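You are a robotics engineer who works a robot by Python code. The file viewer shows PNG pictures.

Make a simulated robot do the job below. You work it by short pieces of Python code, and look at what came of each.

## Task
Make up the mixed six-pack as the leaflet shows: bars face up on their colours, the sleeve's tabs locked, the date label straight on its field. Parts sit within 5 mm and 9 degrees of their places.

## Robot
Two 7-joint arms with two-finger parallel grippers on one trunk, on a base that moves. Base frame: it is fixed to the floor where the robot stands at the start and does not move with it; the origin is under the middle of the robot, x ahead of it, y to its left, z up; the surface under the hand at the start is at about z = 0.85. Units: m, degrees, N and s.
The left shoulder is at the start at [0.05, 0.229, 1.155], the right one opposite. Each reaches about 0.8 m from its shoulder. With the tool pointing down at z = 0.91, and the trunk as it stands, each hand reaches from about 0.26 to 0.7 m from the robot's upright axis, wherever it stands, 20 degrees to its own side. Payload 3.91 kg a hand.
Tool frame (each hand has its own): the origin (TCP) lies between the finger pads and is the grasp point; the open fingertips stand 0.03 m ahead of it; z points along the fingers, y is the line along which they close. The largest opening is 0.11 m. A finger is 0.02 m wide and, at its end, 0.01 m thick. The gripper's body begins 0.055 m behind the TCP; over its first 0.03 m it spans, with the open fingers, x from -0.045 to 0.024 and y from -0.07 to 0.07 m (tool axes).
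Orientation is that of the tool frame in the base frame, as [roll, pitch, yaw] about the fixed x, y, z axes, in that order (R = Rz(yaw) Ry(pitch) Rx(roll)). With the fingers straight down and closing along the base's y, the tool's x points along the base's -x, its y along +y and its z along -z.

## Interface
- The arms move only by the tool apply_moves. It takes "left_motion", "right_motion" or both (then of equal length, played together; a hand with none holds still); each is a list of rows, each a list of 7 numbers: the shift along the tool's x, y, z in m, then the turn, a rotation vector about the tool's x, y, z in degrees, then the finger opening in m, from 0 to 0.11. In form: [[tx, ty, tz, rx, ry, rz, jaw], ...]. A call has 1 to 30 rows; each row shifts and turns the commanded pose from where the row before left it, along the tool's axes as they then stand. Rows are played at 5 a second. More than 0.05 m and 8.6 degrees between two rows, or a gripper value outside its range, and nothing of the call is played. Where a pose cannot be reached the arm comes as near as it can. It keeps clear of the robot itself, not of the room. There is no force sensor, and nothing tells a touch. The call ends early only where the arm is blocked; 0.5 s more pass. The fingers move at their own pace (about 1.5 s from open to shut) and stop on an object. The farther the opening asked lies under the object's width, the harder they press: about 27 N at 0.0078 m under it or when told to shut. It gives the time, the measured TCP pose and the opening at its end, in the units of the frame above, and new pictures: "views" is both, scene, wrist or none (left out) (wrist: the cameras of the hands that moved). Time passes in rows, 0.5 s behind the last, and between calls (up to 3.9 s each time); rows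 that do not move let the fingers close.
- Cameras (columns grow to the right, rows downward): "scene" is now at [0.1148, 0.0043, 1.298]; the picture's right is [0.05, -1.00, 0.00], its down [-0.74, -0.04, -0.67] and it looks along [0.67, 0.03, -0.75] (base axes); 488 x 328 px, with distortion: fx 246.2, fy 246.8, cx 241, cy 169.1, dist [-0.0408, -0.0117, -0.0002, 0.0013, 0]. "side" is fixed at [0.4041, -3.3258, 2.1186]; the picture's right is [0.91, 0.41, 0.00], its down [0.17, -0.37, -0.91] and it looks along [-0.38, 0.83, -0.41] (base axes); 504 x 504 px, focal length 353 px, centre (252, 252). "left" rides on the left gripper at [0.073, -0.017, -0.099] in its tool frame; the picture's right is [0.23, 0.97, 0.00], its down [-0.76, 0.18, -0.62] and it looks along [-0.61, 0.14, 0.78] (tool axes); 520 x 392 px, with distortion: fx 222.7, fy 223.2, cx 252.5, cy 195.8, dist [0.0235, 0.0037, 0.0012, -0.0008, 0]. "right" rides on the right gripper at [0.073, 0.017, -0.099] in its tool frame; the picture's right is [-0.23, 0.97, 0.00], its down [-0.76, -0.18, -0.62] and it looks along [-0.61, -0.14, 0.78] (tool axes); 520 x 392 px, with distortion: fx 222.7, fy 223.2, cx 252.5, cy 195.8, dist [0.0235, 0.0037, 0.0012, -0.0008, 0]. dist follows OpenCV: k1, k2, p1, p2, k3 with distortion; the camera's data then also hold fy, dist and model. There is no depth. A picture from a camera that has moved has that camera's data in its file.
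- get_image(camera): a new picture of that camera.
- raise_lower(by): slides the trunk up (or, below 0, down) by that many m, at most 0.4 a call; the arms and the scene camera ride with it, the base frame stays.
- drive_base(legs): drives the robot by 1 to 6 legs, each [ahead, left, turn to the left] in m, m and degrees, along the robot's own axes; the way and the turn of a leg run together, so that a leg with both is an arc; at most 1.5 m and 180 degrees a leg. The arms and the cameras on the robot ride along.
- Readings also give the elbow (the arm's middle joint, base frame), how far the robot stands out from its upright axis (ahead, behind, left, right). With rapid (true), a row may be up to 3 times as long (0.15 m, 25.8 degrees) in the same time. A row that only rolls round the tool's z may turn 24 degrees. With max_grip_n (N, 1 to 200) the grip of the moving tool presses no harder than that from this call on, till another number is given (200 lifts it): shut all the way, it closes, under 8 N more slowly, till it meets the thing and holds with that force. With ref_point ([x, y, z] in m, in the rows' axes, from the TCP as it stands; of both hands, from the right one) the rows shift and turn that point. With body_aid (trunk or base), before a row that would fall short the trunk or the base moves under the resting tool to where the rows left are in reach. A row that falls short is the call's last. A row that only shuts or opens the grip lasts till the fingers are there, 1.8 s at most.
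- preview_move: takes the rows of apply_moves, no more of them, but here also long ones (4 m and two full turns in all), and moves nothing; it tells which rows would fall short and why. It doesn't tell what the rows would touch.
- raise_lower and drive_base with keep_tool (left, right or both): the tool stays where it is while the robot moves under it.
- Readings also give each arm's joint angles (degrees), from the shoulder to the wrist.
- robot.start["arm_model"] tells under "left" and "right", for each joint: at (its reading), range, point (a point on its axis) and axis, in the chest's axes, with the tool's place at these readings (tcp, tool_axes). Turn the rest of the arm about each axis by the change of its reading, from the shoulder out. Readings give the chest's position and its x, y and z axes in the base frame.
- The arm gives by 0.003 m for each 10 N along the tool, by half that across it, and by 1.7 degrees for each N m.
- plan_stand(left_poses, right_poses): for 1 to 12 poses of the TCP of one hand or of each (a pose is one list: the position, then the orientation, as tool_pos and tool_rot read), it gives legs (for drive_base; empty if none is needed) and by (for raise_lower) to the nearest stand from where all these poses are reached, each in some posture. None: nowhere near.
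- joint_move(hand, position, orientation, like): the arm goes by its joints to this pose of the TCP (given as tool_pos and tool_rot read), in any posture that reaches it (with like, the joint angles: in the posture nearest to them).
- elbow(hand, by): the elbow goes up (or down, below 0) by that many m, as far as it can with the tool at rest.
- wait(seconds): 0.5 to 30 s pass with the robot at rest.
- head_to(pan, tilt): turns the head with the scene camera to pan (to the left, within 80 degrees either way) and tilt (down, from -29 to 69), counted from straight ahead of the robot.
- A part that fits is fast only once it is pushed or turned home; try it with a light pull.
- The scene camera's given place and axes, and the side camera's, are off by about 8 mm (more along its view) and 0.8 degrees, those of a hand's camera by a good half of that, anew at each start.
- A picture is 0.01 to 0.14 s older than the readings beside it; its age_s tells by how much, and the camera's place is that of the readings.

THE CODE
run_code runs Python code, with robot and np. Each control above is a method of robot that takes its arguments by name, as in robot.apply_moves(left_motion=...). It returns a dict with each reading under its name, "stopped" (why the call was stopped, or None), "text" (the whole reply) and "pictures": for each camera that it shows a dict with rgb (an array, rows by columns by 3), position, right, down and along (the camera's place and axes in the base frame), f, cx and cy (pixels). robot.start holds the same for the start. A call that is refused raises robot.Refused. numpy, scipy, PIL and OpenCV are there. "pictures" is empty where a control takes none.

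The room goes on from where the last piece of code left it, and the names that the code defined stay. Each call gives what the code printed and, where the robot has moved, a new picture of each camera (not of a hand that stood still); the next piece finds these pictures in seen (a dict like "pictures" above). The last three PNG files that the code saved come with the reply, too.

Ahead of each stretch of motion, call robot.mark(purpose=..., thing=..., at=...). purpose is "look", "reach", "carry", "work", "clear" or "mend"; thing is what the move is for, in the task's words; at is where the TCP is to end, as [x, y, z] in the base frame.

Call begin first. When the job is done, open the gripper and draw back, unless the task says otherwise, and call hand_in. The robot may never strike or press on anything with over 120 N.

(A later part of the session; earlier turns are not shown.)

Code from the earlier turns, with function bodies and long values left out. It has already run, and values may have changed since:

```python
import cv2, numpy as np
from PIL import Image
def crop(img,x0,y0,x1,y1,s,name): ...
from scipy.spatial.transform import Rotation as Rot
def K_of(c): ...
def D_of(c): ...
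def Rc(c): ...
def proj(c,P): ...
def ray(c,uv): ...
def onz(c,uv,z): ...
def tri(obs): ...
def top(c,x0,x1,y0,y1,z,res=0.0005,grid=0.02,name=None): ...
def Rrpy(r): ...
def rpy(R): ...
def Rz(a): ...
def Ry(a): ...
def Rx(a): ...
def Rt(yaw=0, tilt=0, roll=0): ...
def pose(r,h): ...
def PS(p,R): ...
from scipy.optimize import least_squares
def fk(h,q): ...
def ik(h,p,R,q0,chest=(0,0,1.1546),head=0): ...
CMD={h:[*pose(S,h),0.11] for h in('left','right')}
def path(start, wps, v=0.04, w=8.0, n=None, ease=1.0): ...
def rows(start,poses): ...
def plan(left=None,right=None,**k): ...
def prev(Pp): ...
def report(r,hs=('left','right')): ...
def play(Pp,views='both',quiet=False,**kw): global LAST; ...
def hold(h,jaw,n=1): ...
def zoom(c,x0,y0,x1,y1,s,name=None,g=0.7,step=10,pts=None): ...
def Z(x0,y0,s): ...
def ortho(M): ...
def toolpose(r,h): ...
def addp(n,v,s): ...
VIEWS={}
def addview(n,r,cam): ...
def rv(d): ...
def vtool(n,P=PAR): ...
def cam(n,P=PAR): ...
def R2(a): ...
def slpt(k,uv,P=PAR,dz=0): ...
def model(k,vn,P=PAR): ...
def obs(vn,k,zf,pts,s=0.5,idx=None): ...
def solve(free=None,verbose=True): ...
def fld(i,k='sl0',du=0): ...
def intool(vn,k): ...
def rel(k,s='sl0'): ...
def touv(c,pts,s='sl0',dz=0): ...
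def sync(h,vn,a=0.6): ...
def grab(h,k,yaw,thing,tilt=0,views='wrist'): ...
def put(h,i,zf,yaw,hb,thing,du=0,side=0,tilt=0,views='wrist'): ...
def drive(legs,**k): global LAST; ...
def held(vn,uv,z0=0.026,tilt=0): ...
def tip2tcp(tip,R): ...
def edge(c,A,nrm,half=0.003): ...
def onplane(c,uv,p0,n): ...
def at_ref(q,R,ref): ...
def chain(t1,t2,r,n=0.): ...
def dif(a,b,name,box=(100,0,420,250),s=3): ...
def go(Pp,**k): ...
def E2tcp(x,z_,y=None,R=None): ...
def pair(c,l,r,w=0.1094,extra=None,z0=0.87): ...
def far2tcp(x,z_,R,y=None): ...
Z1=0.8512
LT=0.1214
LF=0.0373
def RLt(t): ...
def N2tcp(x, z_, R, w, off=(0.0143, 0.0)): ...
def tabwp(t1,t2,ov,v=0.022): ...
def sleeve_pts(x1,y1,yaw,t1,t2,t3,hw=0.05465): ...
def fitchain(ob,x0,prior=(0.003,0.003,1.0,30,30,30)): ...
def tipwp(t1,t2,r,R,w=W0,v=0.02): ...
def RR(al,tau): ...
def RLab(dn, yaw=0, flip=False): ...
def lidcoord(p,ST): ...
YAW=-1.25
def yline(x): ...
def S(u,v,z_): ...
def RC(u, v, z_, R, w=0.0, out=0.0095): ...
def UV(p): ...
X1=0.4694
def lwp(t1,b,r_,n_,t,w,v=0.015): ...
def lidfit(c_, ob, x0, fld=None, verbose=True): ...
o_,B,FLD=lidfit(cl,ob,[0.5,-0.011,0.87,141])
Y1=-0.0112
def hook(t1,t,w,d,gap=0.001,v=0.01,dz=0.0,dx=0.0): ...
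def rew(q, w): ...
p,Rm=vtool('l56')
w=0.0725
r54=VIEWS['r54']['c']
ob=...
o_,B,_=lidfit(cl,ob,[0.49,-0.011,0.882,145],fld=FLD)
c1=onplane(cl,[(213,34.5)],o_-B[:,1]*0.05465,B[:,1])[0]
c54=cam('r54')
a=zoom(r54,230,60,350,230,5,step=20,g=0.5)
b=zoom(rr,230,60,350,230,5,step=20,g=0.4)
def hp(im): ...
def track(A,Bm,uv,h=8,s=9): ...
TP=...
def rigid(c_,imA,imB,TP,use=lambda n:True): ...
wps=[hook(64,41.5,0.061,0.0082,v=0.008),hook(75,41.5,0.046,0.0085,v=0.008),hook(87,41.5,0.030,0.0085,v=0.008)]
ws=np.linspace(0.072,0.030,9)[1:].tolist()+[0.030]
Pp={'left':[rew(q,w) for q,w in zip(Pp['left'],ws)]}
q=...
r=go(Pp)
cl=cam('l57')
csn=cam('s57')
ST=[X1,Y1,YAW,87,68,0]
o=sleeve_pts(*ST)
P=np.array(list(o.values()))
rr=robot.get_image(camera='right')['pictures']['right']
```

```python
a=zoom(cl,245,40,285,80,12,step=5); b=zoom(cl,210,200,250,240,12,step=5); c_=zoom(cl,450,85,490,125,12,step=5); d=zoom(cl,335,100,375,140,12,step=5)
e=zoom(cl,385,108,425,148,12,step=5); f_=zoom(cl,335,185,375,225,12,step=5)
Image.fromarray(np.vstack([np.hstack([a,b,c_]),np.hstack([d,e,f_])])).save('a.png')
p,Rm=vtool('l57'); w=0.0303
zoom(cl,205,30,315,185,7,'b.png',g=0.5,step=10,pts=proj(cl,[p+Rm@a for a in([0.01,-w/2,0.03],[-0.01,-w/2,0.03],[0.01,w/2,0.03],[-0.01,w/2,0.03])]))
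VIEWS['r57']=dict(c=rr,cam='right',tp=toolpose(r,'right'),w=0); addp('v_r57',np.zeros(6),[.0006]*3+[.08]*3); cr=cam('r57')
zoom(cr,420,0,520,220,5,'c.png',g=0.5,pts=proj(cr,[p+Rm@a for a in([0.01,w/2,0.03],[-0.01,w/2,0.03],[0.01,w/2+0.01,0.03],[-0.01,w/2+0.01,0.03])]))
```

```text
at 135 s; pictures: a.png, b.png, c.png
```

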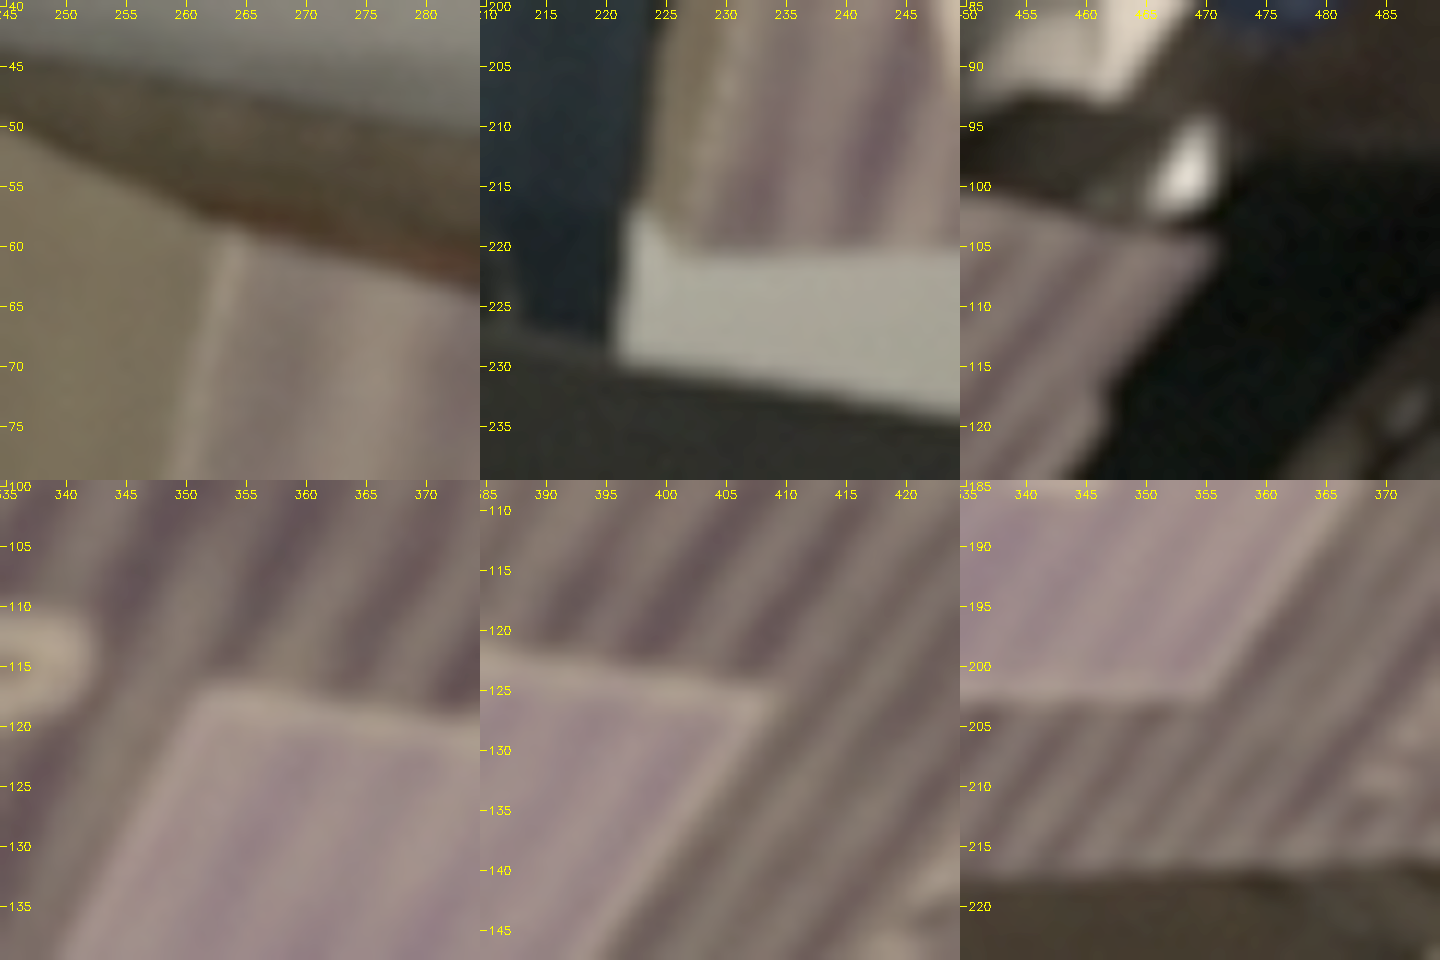

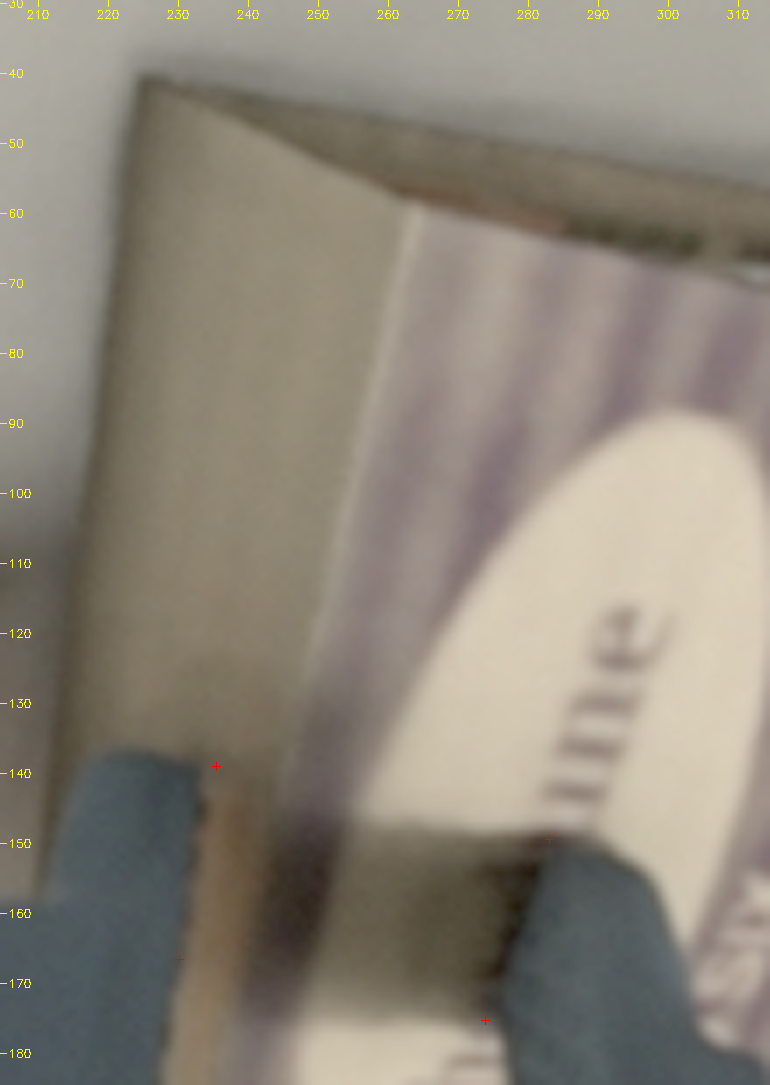

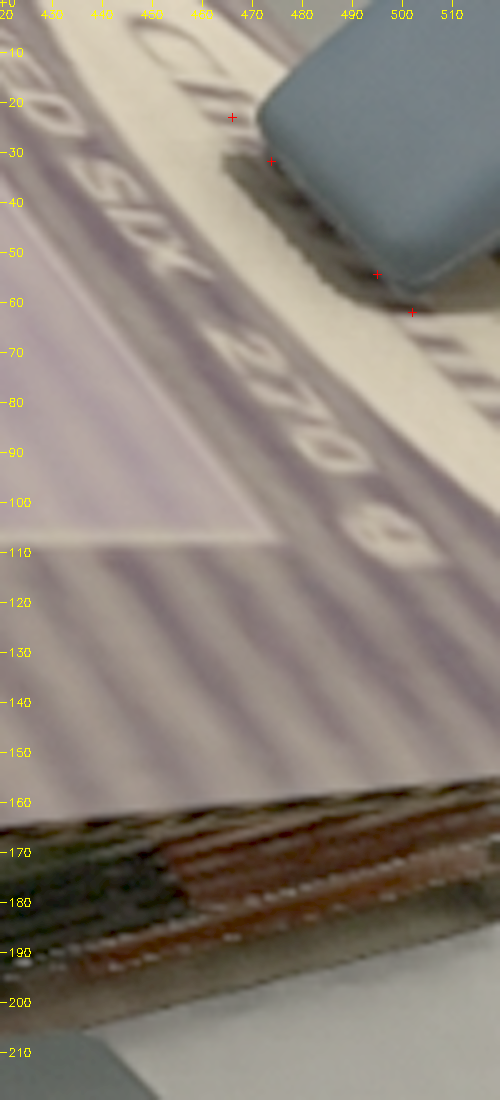

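```python
ob=[('c2R',(263.3,58.2)),('c2L',(226,220.8)),('eR',(471.5,104.2)),('f0R',(351.3,116)),('f1R',(410,124.7)),('f1L',(355,203))]
o_,B,_=lidfit(cl,ob,[0.472,-0.011,0.889,156],fld=FLD)
for n,a in [('near pad',[0,w/2,0.03]),('far pad',[0,-w/2,0.03])]: print(n,(B.T@(p+Rm@a-o_)*1000).round(1),(p+Rm@a).round(4))
c1=onplane(cl,[(224.3,40.3)],o_-B[:,1]*0.05465,B[:,1])[0]; print('c1R',c1, 'c2R',o_-B[:,1]*0.05465, onz(cl,[(224.3,40.3)],0.8505))
o2,B2,_=lidfit(cr,[('eR',(207,187)),('f0R',(476,108.5)),('f1R',(352,108.7)),('c3R',(355.5,173))],[0.472,-0.011,0.889,156],fld=FLD)
a=zoom(r54,400,150,520,230,6,step=20,g=0.5); b=zoom(rr,400,150,520,230,6,step=20,g=0.5); Image.fromarray(np.vstack([a,b])).save('c.png')
a=zoom(r54,260,170,400,240,6,step=20,g=0.4); b=zoom(rr,260,170,400,240,6,step=20,g=0.4); Image.fromarray(np.vstack([a,b])).save('b.png')
```

```text
origin [ 0.4731 -0.0131  0.8869] b 154.7 v axis [ 0.023  1.    -0.   ] field [] res [ 0.2 -0.1  0.3  0.3  0.4  0.2 -0.4 -0.2 -0.3 -0.1 -0.3 -0.1]
near pad [26.   0.4  0.2] [ 0.4497 -0.0122  0.8982]
far pad [-3.1  0.5 -8.2] [ 0.4724 -0.0126  0.8782]
c1R [ 0.4717 -0.0677  0.8555] c2R [ 0.4718 -0.0677  0.8869] [[ 0.468  -0.067   0.8505]]
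origin [ 0.473  -0.0125  0.8885] b 153.9 v axis [0.049 0.998 0.045] field [] res [ 0.1  0.2  0.1  0.3 -0.3 -0.4  0.  -0.1]
at 135 s; pictures: c.png, b.png
```

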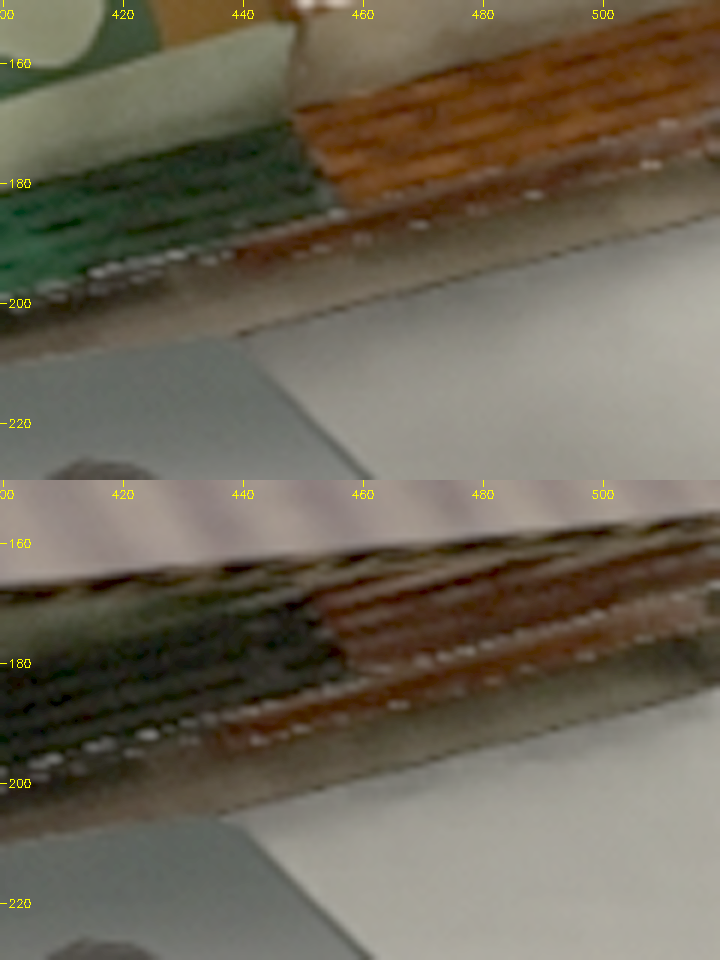

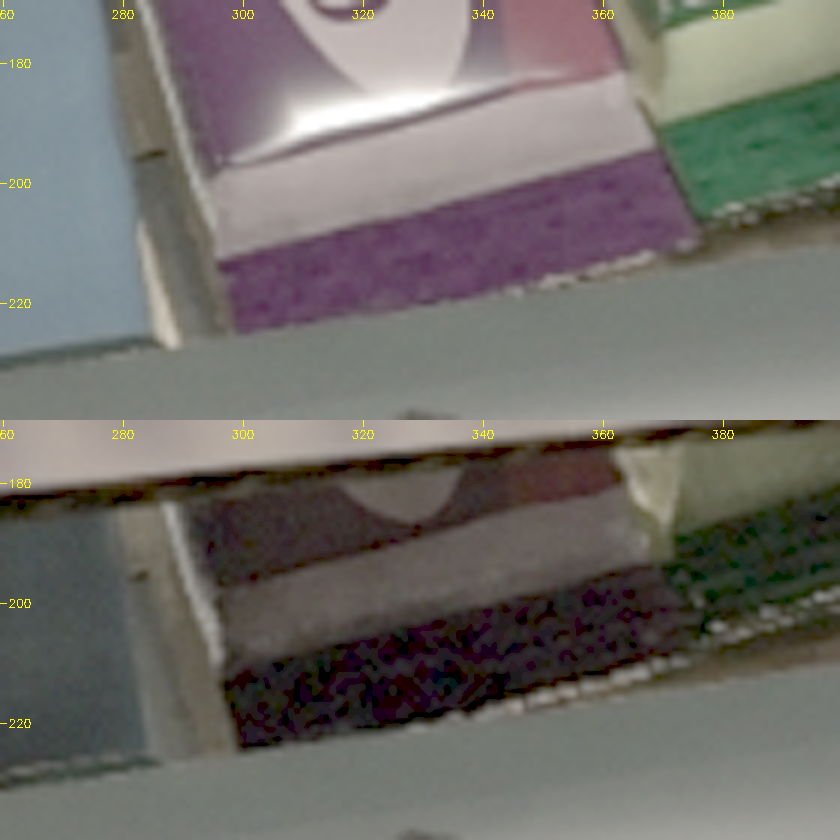

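```python
RH=RLt(41.5)
def ft(x,z_,w): return (np.array([x,yline(x),z_])-RH@[0,-w/2,0.03],RH,w)
Pp={'left':[ft(0.4705,0.8796,0.030),ft(0.4682,0.8796,0.0255),ft(0.4661,0.8795,0.021),ft(0.4651,0.8794,0.021),ft(0.4651,0.8794,0.021),ft(0.4660,0.8805,0.0168),ft(0.4672,0.8821,0.012),ft(0.4681,0.8835,0.0075),ft(0.4683,0.8837,0.0075)]}
robot.mark(purpose='work',thing='sleeve back wall and top',at=[float(a) for a in Pp['left'][-1][0]])
r57=rr
r=go(Pp)
addview('l58',r,'left'); addview('s58',r,'scene'); cl=cam('l58'); csn=cam('s58')
ST=[0.4686,Y1,YAW,90,72,0]; o=sleeve_pts(*ST); P=np.array(list(o.values()))
zoom(cl,160,0,520,260,3,'a.png',pts=proj(cl,P),step=20)
zoom(csn,200,90,330,225,8,'b.png',pts=proj(csn,P),step=10)
rr=robot.get_image(camera='right')['pictures']['right']
zoom(rr,160,0,520,280,3,'c.png',step=20,g=0.5)
```

```text
{'left': 9}
t 136.7 stopped None chest [-0.0392, 0.0032, 1.1535]
left [ 0.4853 -0.0119  0.9094] err mm [-0.1 -0.4  0.7] deg [ 0.1  -0.   -0.05] w 0.0083 q [80.5, 19.8, -91.7, 45.5, -63.3, 109.8, -42.6] elb [0.3909, 0.1814, 1.1053]
at 137 s; pictures: scene, left, side, a.png, b.png, c.png
```

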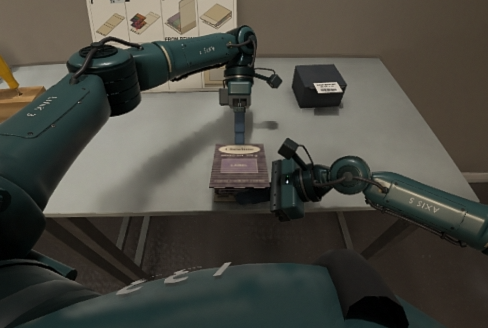

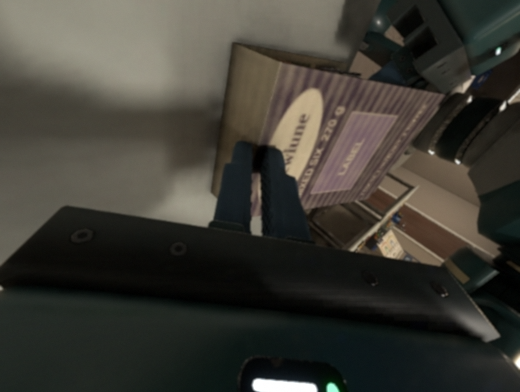

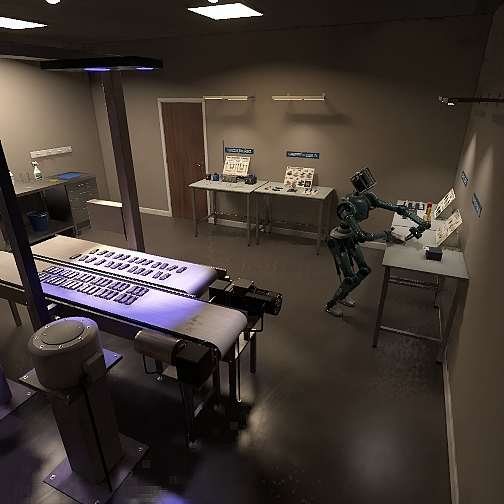

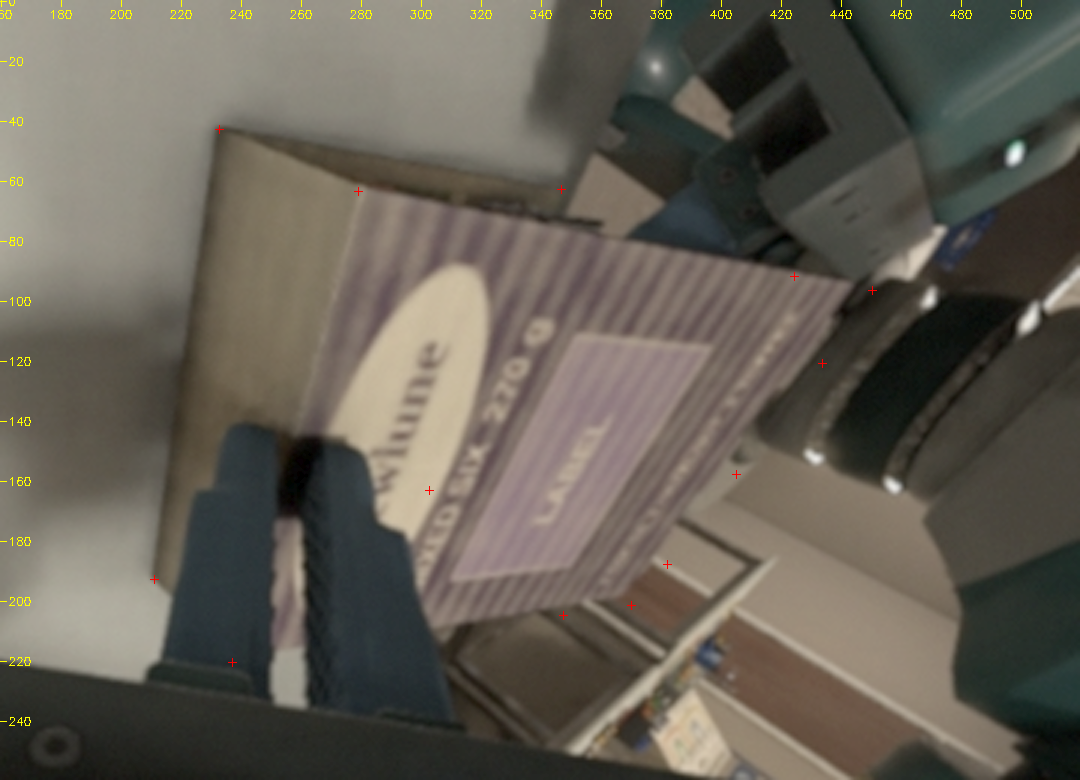

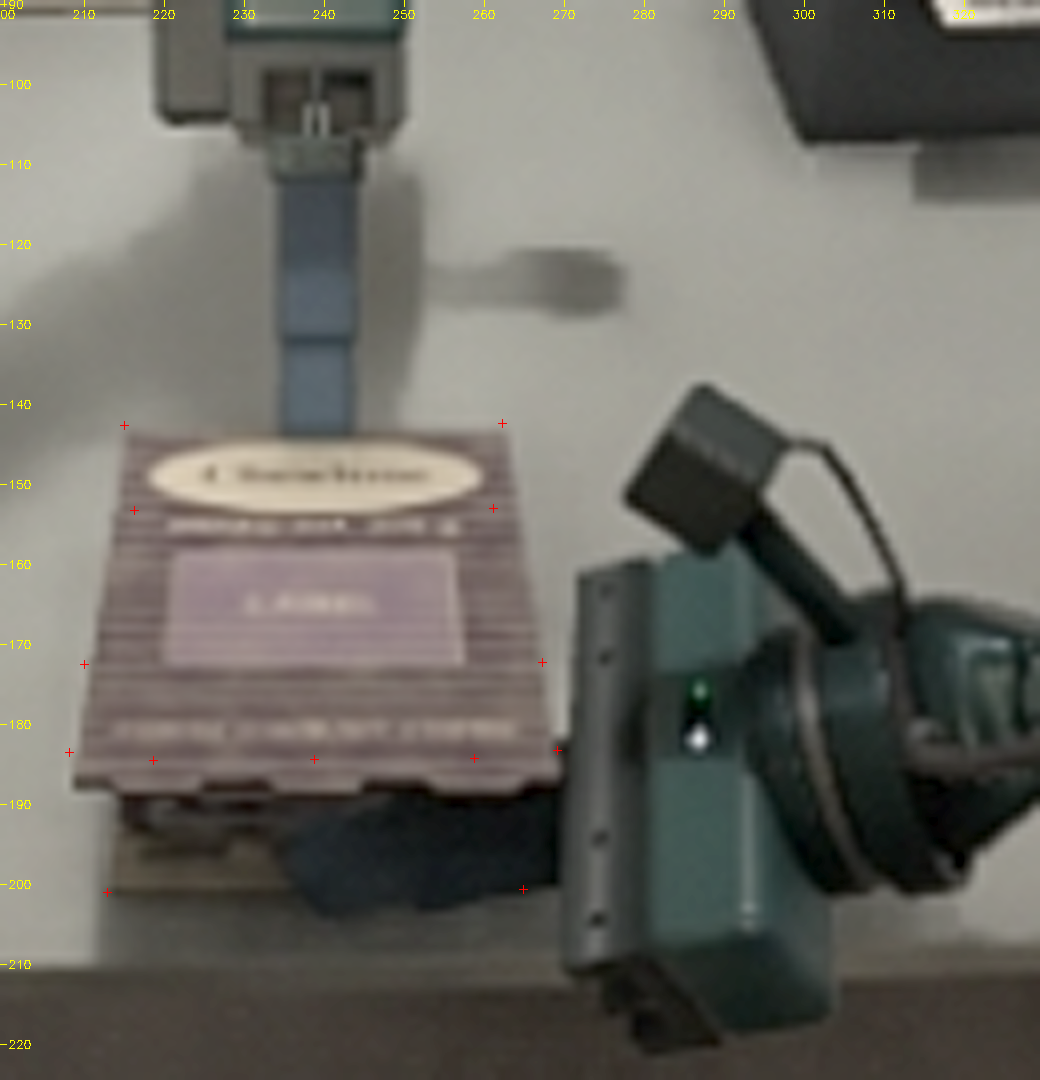

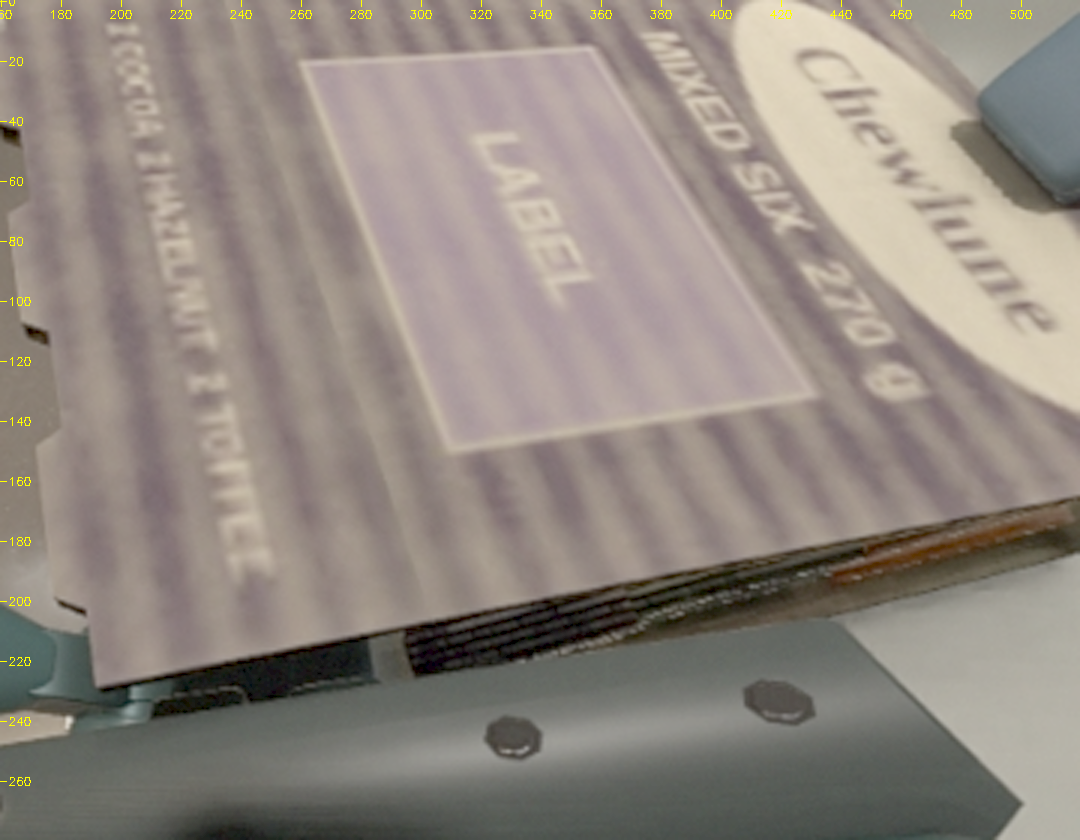

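```python
p,Rm=vtool('l58'); w=0.0083
ob=[('c2R',(279.3,61.5)),('eR',(443.7,93.7)),('f0R',(351,110.5)),('f1R',(397.5,114.3)),('f1L',(349,189.5)),('f0L',(309.5,193.5))]
o_,B,_=lidfit(cl,ob,[0.469,-0.011,0.889,165],fld=FLD)
for n,a in [('near pad',[0,w/2,0.03]),('far pad',[0,-w/2,0.03])]: print(n,(B.T@(p+Rm@a-o_)*1000).round(1),(p+Rm@a).round(4))
print('c1R',onz(cl,[(232.7,42)],0.8505),'c1L',onz(cl,[(211,193)],0.8505))
VIEWS['r58']=dict(c=rr,cam='right',tp=toolpose(r,'right'),w=0); addp('v_r58',np.zeros(6),[.0006]*3+[.08]*3); cr=cam('r58')
o2,B2,_=lidfit(cr,[('eR',(191.5,228.5)),('f0R',(432.5,132.3)),('f1R',(309,151)),('f1L',(259,20)),('f0L',(357.5,15))],[0.469,-0.011,0.889,165],fld=FLD)
a=zoom(r54,280,160,520,230,5,step=20,g=0.4); b=zoom(r57,280,160,520,230,5,step=20,g=0.4); c_=zoom(rr,280,160,520,230,5,step=20,g=0.35); Image.fromarray(np.vstack([a,b,c_])).save('c.png')
zoom(cl,215,120,295,185,12,'b.png',g=0.4,step=5,pts=proj(cl,[p+Rm@a for a in([0.01,-w/2,0.03],[0.01,w/2,0.03])]+[o_+B@[0,v,0] for v in(-0.02,-0.01,0,0.01)]))
```

```text
origin [ 0.4666 -0.0115  0.8871] b 163.3 v axis [0.027 1.    0.013] field [] res [ 0.5  0.1  0.6 -0.1 -0.5 -0.5 -0.8  0.2  0.6 -0.3 -0.6  0.7]
near pad [5.4 0.2 0.7] [ 0.4616 -0.0113  0.8894]
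far pad [-2.1  0.1 -2.8] [ 0.4678 -0.0114  0.8839]
c1R [[ 0.4669 -0.066   0.8505]] c1L [[0.4691 0.0446 0.8505]]
origin [ 0.4671 -0.0125  0.8868] b 162.7 v axis [ 0.027  1.    -0.004] field [] res [ 0.5 -0.6  0.9  0.5 -0.7  0.5 -0.7 -0.5 -0.3  0.2]
at 137 s; pictures: c.png, b.png
```

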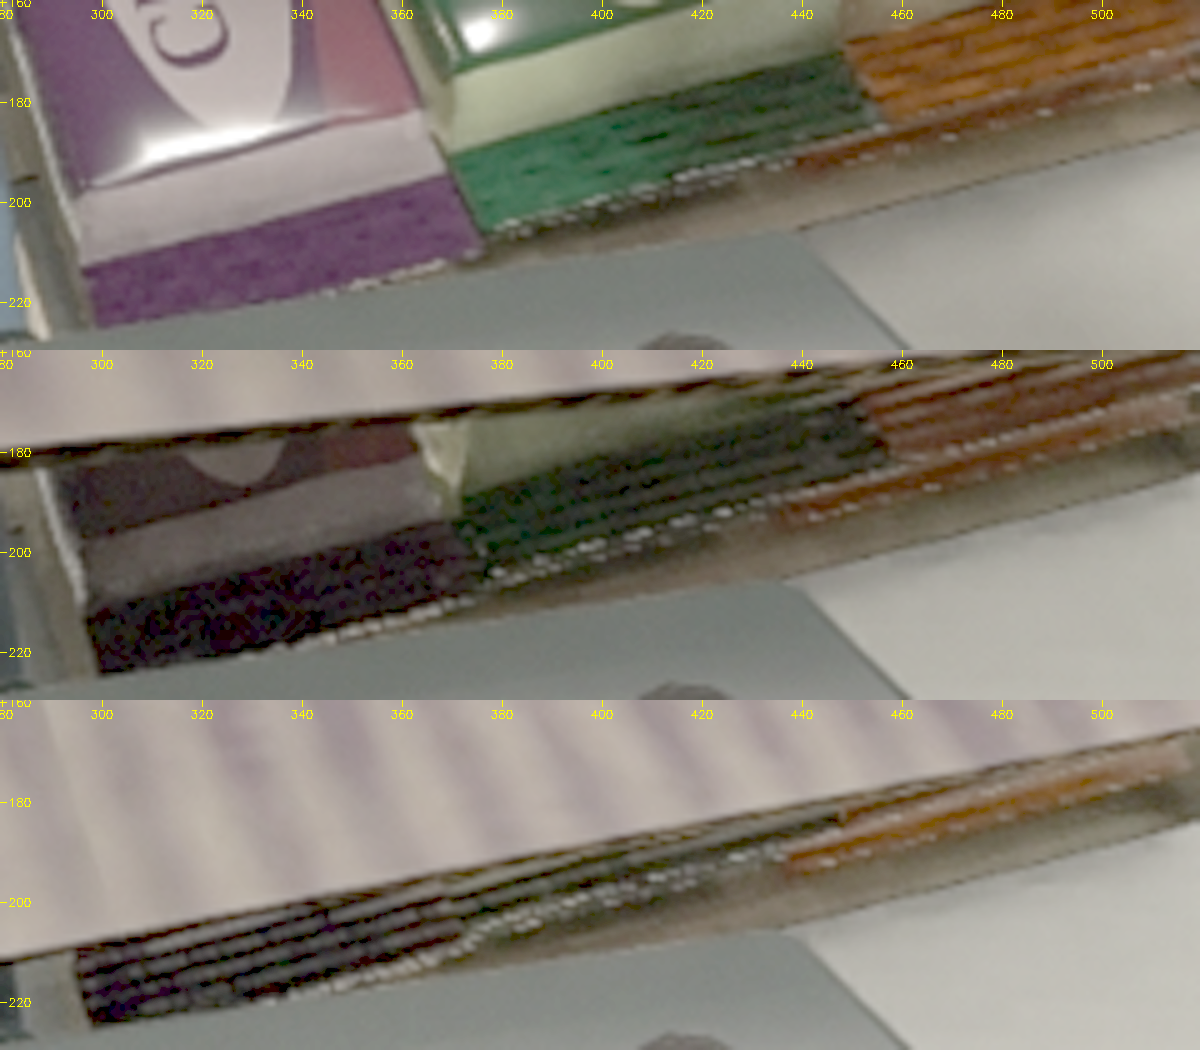

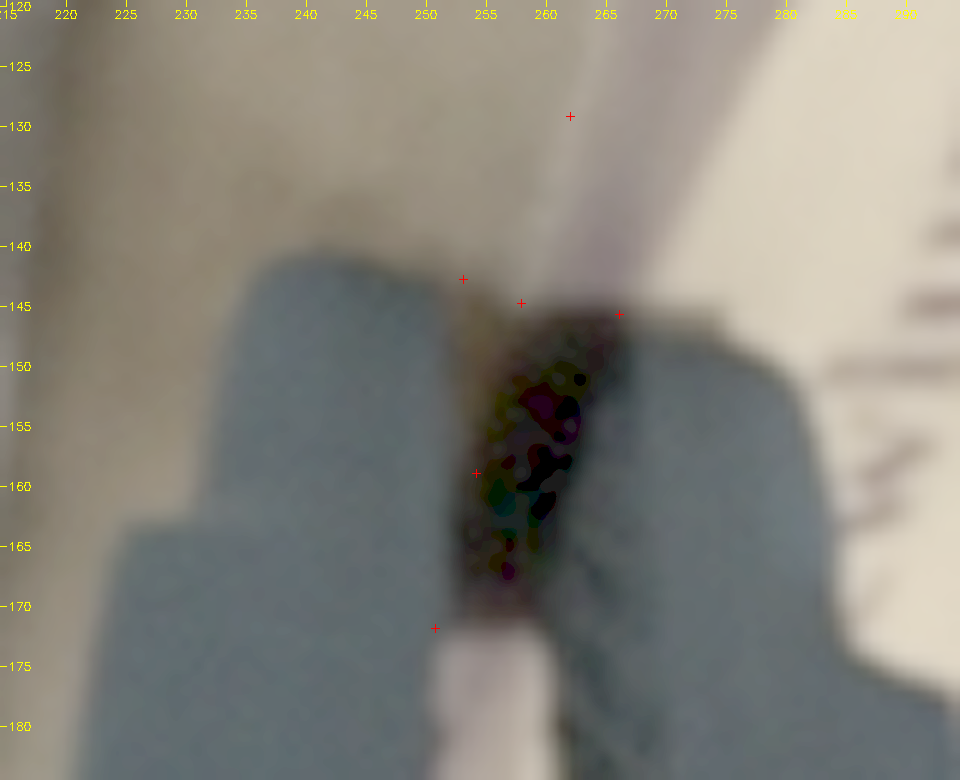

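```python
X1=0.4682; Y1=-0.0112; YAW=-1.3
RF=Rz(YAW)@Ry(-18)@Rt(-180+84,-55); print(RF.round(3))
ROFF=np.array([-0.0023,0.0008,-0.001]); CC=np.array([-0.008,0.0075,0.027])
def RK(u,v,z_,R=RF): return S(u,v,z_)-R@CC+ROFF      # centre of the far finger's rounded lowest corner
p0,R0,_=CMD['right']; print(UV(p0-ROFF+R0@CC))
Rm_=Rot.from_rotvec(0.45*Rot.from_matrix(RF@R0.T).as_rotvec()).as_matrix()@R0
up=p0+[0,-0.0012,0.0052]
Pr=[(p0,R0,0.0),(p0+[0,-0.0005,0.0025],R0,0.0),(up,R0,0.0)]
Pr+=path([up,R0,0.0],[(up+[-0.016,-0.016,0.0005],R0,0.0,0.02),(RK(-115,-22,0.866,Rm_),Rm_,0.0,0.025),(RK(-113,-8,0.902),RF,0.0,0.025),(RK(-92,0,0.912),RF,0.0,0.018)])
pl,Rl,wl=CMD['left']; dz=[0.0005,0.0008,0.0008,0.0008,0.0008,0.0015,0.0021]+[0.0025]*(len(Pr)-7)
Pp={'right':Pr,'left':[(pl-[0,0,d],Rl,wl) for d in dz]}
for q,d in zip(Pr,dz): print(UV(q[0]-ROFF+q[1]@CC),d)
prev(Pp)
```

```text
[[-0.183  0.943  0.277]
 [ 0.575 -0.126  0.809]
 [ 0.798  0.307 -0.519]]
[-65.1  -6.3 851.9]
[-65.1  -6.3 851.9] 0.0005
[-65.1  -6.8 854.4] 0.0008
[-65.1  -7.4 857.1] 0.0008
[-70.2 -16.7 857.2] 0.0008
[-85.8 -23.9 858.1] 0.0008
[-111.3  -22.9  863.1] 0.0015
[-114.4  -17.8  877.8] 0.0021
[-113.    -8.1  901.9] 0.0025
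[-102.2   -2.2  910.5] 0.0025
[-92.  -0. 912.] 0.0025
{'right': 10, 'left': 10}
every row is in reach
at 137 s; pictures: scene, side
```

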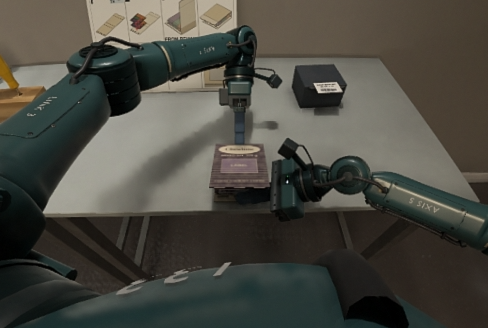

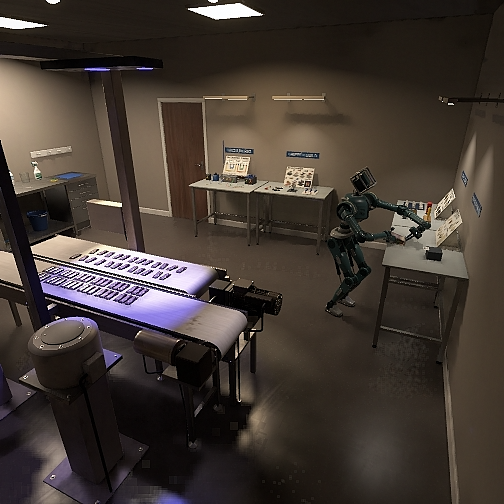

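```python
Pr=Pr[:3]+path([up,R0,0.0],[(up+[-0.016,-0.016,0.0005],R0,0.0,0.02),(RK(-115,-22,0.866,Rm_),Rm_,0.0,0.025),(RK(-114,-8,0.905),RF,0.0,0.025),(RK(-100,0,0.923),RF,0.0,0.02)])
dz=[0.0005,0.0008,0.0008,0.0008,0.0008,0.0015,0.0021]+[0.0025]*(len(Pr)-7)
Pp={'right':Pr,'left':[(pl-[0,0,d],Rl,wl) for d in dz]}
robot.mark(purpose='reach',thing="sleeve's front flap",at=[float(a) for a in Pr[-1][0]])
r=go(Pp)
addview('l59',r,'left'); addview('s59',r,'scene'); addview('r59',r,'right'); cl=cam('l59'); csn=cam('s59'); cr=cam('r59')
ST=[X1,Y1,YAW,91,86,0]; o=sleeve_pts(*ST); P=np.array(list(o.values()))
zoom(cl,160,0,520,260,3,'a.png',pts=proj(cl,P),step=20)
zoom(csn,200,110,330,235,8,'b.png',pts=proj(csn,P),step=10)
zoom(cr,160,0,520,280,3,'c.png',step=20,g=0.6,pts=proj(cr,P))
```

```text
{'right': 10, 'left': 10}
t 139.8 stopped None chest [-0.0389, 0.0032, 1.1535]
right [ 0.2925 -0.0229  0.94  ] err mm [ 3.2  0.1 -0.1] deg [-0.18 -0.1  -0.13] w 0.0 q [65.1, 31.7, -87.9, 121.5, -111.2, 33.1, -24.3] elb [0.114, -0.4482, 1.038]
left [ 0.4865 -0.0126  0.9079] err mm [ 1.1 -1.1  1.7] deg [ 0.2   0.2  -0.05] w 0.0086 q [80.3, 19.5, -91.8, 45.0, -63.4, 109.8, -42.9] elb [0.3923, 0.1803, 1.1014]
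at 140 s; pictures: scene, right, side, a.png, b.png, c.png
```

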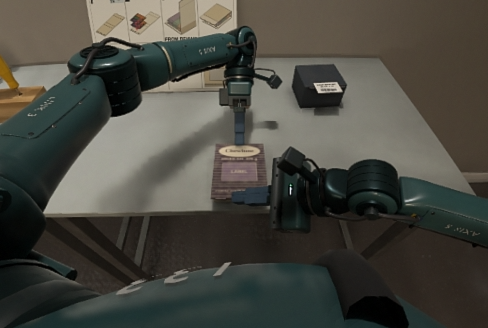

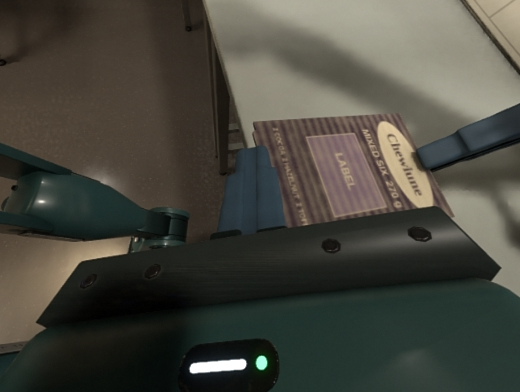

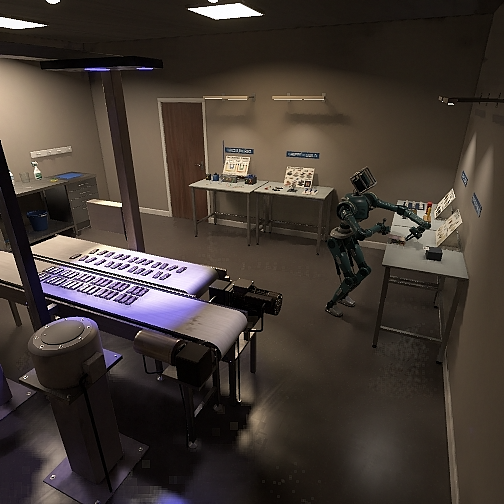

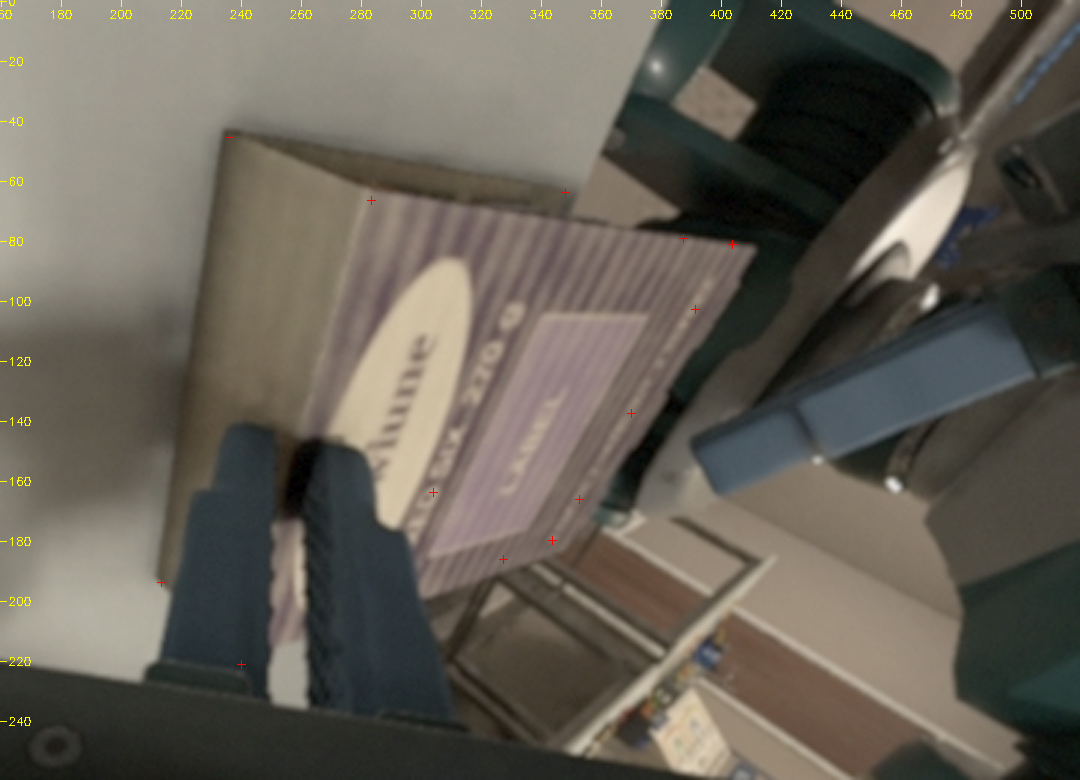

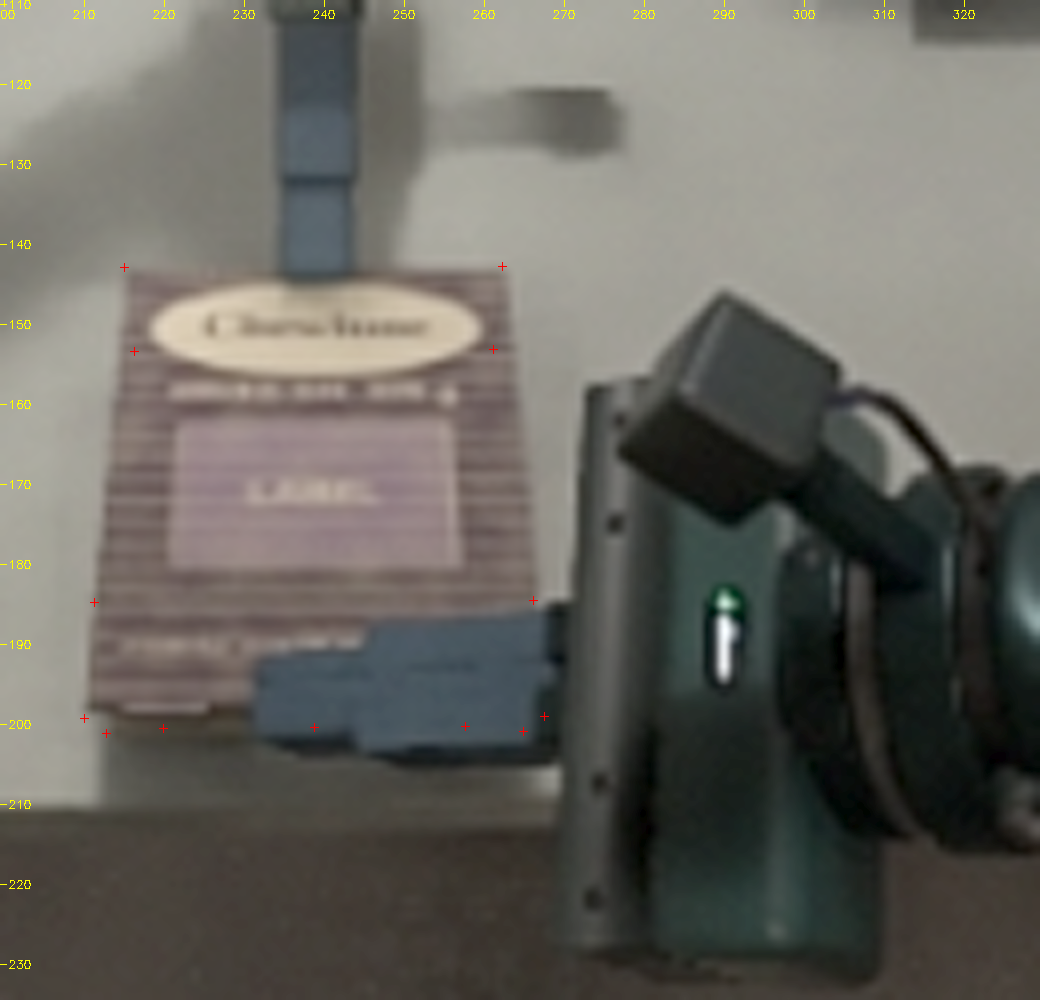

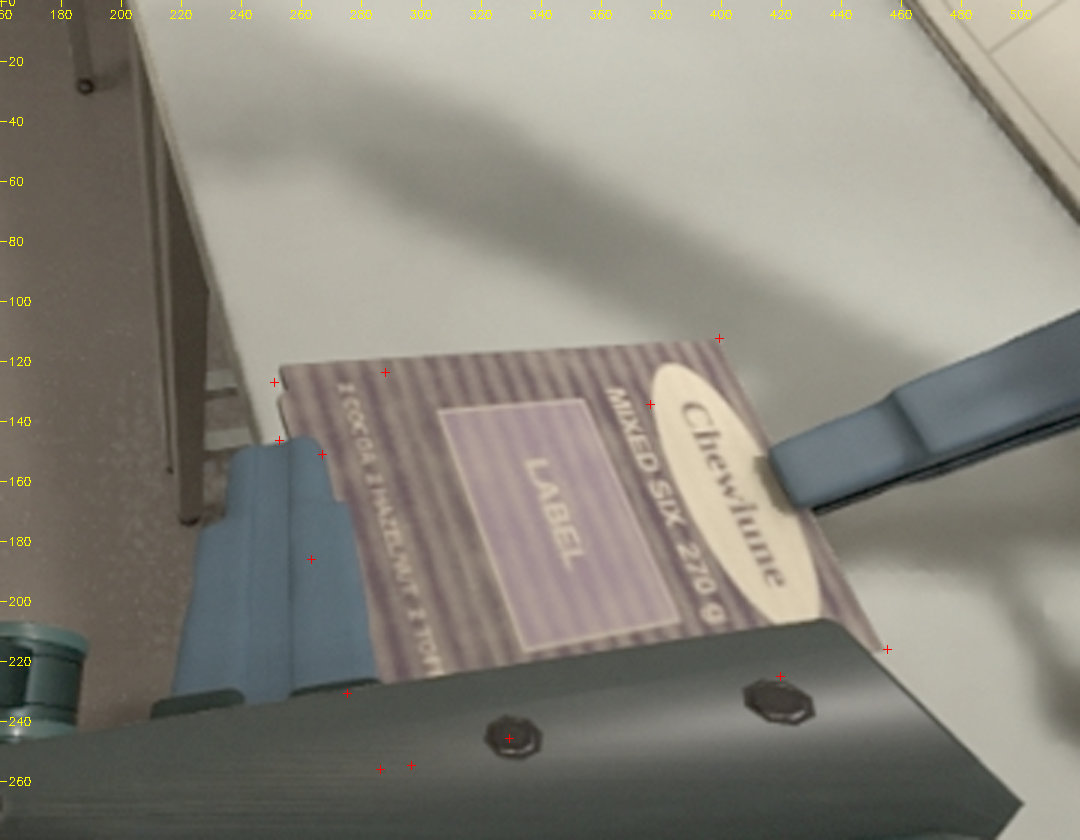

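```python
o2,B2,_=lidfit(cr,[('c2R',(454,216.5)),('c2L',(398.5,113)),('eL',(253,121.7)),('f0R',(386,207)),('f1R',(334.5,217.3)),('f1L',(305,136)),('f0L',(354,132.3))],[0.468,-0.011,0.888,175],fld=FLD)
o_,B,_=lidfit(cl,[('c2R',(281.5,62)),('eR',(412,81.3)),('f0R',(341,104)),('f1R',(376,104.3)),('f1L',(334.5,176.5)),('f0L',(302.5,185))],[0.468,-0.011,0.888,175],fld=FLD)
print('c1R',onz(cl,[(234.7,42.7)],0.8505),'fR',onz(cl,[(349.5,62.5)],0.8512))
for oo,BB in((o2,B2),(o_,B)): print('c3',UV(oo+BB[:,0]*LT),'tab',UV(oo+BB[:,0]*(LT+LF)))
p,Rm=vtool('r59'); print('corner',UV(p+Rm@CC), 'cmd',UV(CMD['right'][0]-ROFF+RF@CC))
zoom(cl,380,120,450,180,12,'a.png',step=10,pts=proj(cl,[p+Rm@a for a in([-0.01,0.0105,0.03],[0.01,0.0105,0.03],[-0.01,0.0153,0.001],[0.01,0.0153,0.001])]))
```

```text
origin [ 0.4684 -0.011   0.8865] b 173.6 v axis [0.018 1.    0.005] field [] res [-0.1 -0.3  0.1  0.2  0.7 -0.2  0.7  0.1 -0.5  0.5 -0.4  0.  -0.5 -0.2]
origin [ 0.4672 -0.0124  0.8868] b 173.8 v axis [0.022 1.    0.006] field [] res [ 0.7  0.2  0.5  0.4 -1.3 -0.6 -0.1 -0.4  0.8 -0.3 -0.7  0.8]
c1R [[ 0.4675 -0.0668  0.8505]] fR [[ 0.3316 -0.0639  0.8512]]
c3 [-59.9  -0.4 900. ] tab [-96.9  -0.5 904.2]
c3 [-61.1  -1.4 899.9] tab [-98.2  -1.4 904. ]
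corner [-99.6   0.4 922.1] cmd [-100.   -0.  923.]
at 140 s; pictures: a.png
```

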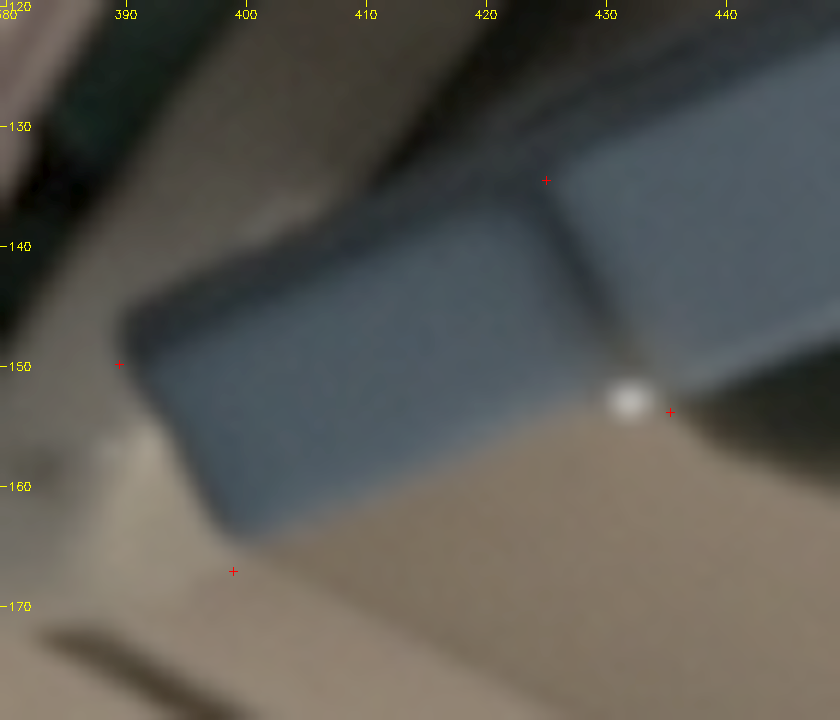

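```python
def fl(phi,rho,z3,u3=-60.3,v=0.008):
    a=np.radians(phi); u=u3-rho*np.cos(a)-3*np.sin(a); z_=z3+(-rho*np.sin(a)+3*np.cos(a))/1000
    return (RK(u,0,z_),RF,0.0,v)
ROFF=np.array([-0.0026,0.0004,0.0])
wps=[(RK(-88.5,0,0.909),RF,0.0,0.014),(RK(-87.7,0,0.889),RF,0.0,0.012),fl(20,25.7,0.8835,-61),fl(40,24.7,0.8835,-60.6,0.006),fl(52,24.2,0.8840,v=0.005),fl(65,23.3,0.8905,v=0.004)]
for w in wps: print(UV(w[0]-ROFF+RF@CC))
robot.mark(purpose='work',thing="sleeve's front flap",at=[float(a) for a in wps[-1][0]])
r=go(plan(right=wps))
addview('s60',r,'scene'); addview('r60',r,'right'); csn=cam('s60'); cr=cam('r60')
def still(n,h,r):
    VIEWS[n]=dict(c=robot.get_image(camera=h)['pictures'][h],cam=h,tp=toolpose(r,h),w=r.get(h+'_width')); addp('v_'+n,np.zeros(6),[.0006]*3+[.08]*3); return cam(n)
cl=still('l60','left',r); print(r['left_tool_pos'],r['left_width'])
ST=[X1,Y1,YAW,90,89,66]; o=sleeve_pts(*ST); P=np.array(list(o.values()))
zoom(cl,200,20,440,230,5,'a.png',pts=proj(cl,P),step=20)
zoom(csn,200,130,300,225,10,'b.png',pts=proj(csn,P),step=10)
zoom(cr,200,0,520,260,3,'c.png',step=20,g=0.6,pts=proj(cr,P))
```

```text
[-88.5   0.  909. ]
[-87.7  -0.  889. ]
[-86.2   0.  877.5]
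[-81.4  -0.  869.9]
[-77.6   0.  866.8]
[-72.9  -0.  870.7]
{'right': 10}
t 142.5 stopped None chest [-0.0388, 0.0031, 1.1533]
right [ 0.3162 -0.024   0.8868] err mm [ 0.1  0.1 -1.9] deg [-0.21  0.33  0.23] w 0.0 q [62.7, 29.0, -92.4, 111.3, -104.6, 27.0, -36.6] elb [0.1201, -0.4384, 1.0237]
[0.4869, -0.013, 0.9081] 0.0073
at 142 s; pictures: scene, right, side, a.png, b.png, c.png
```

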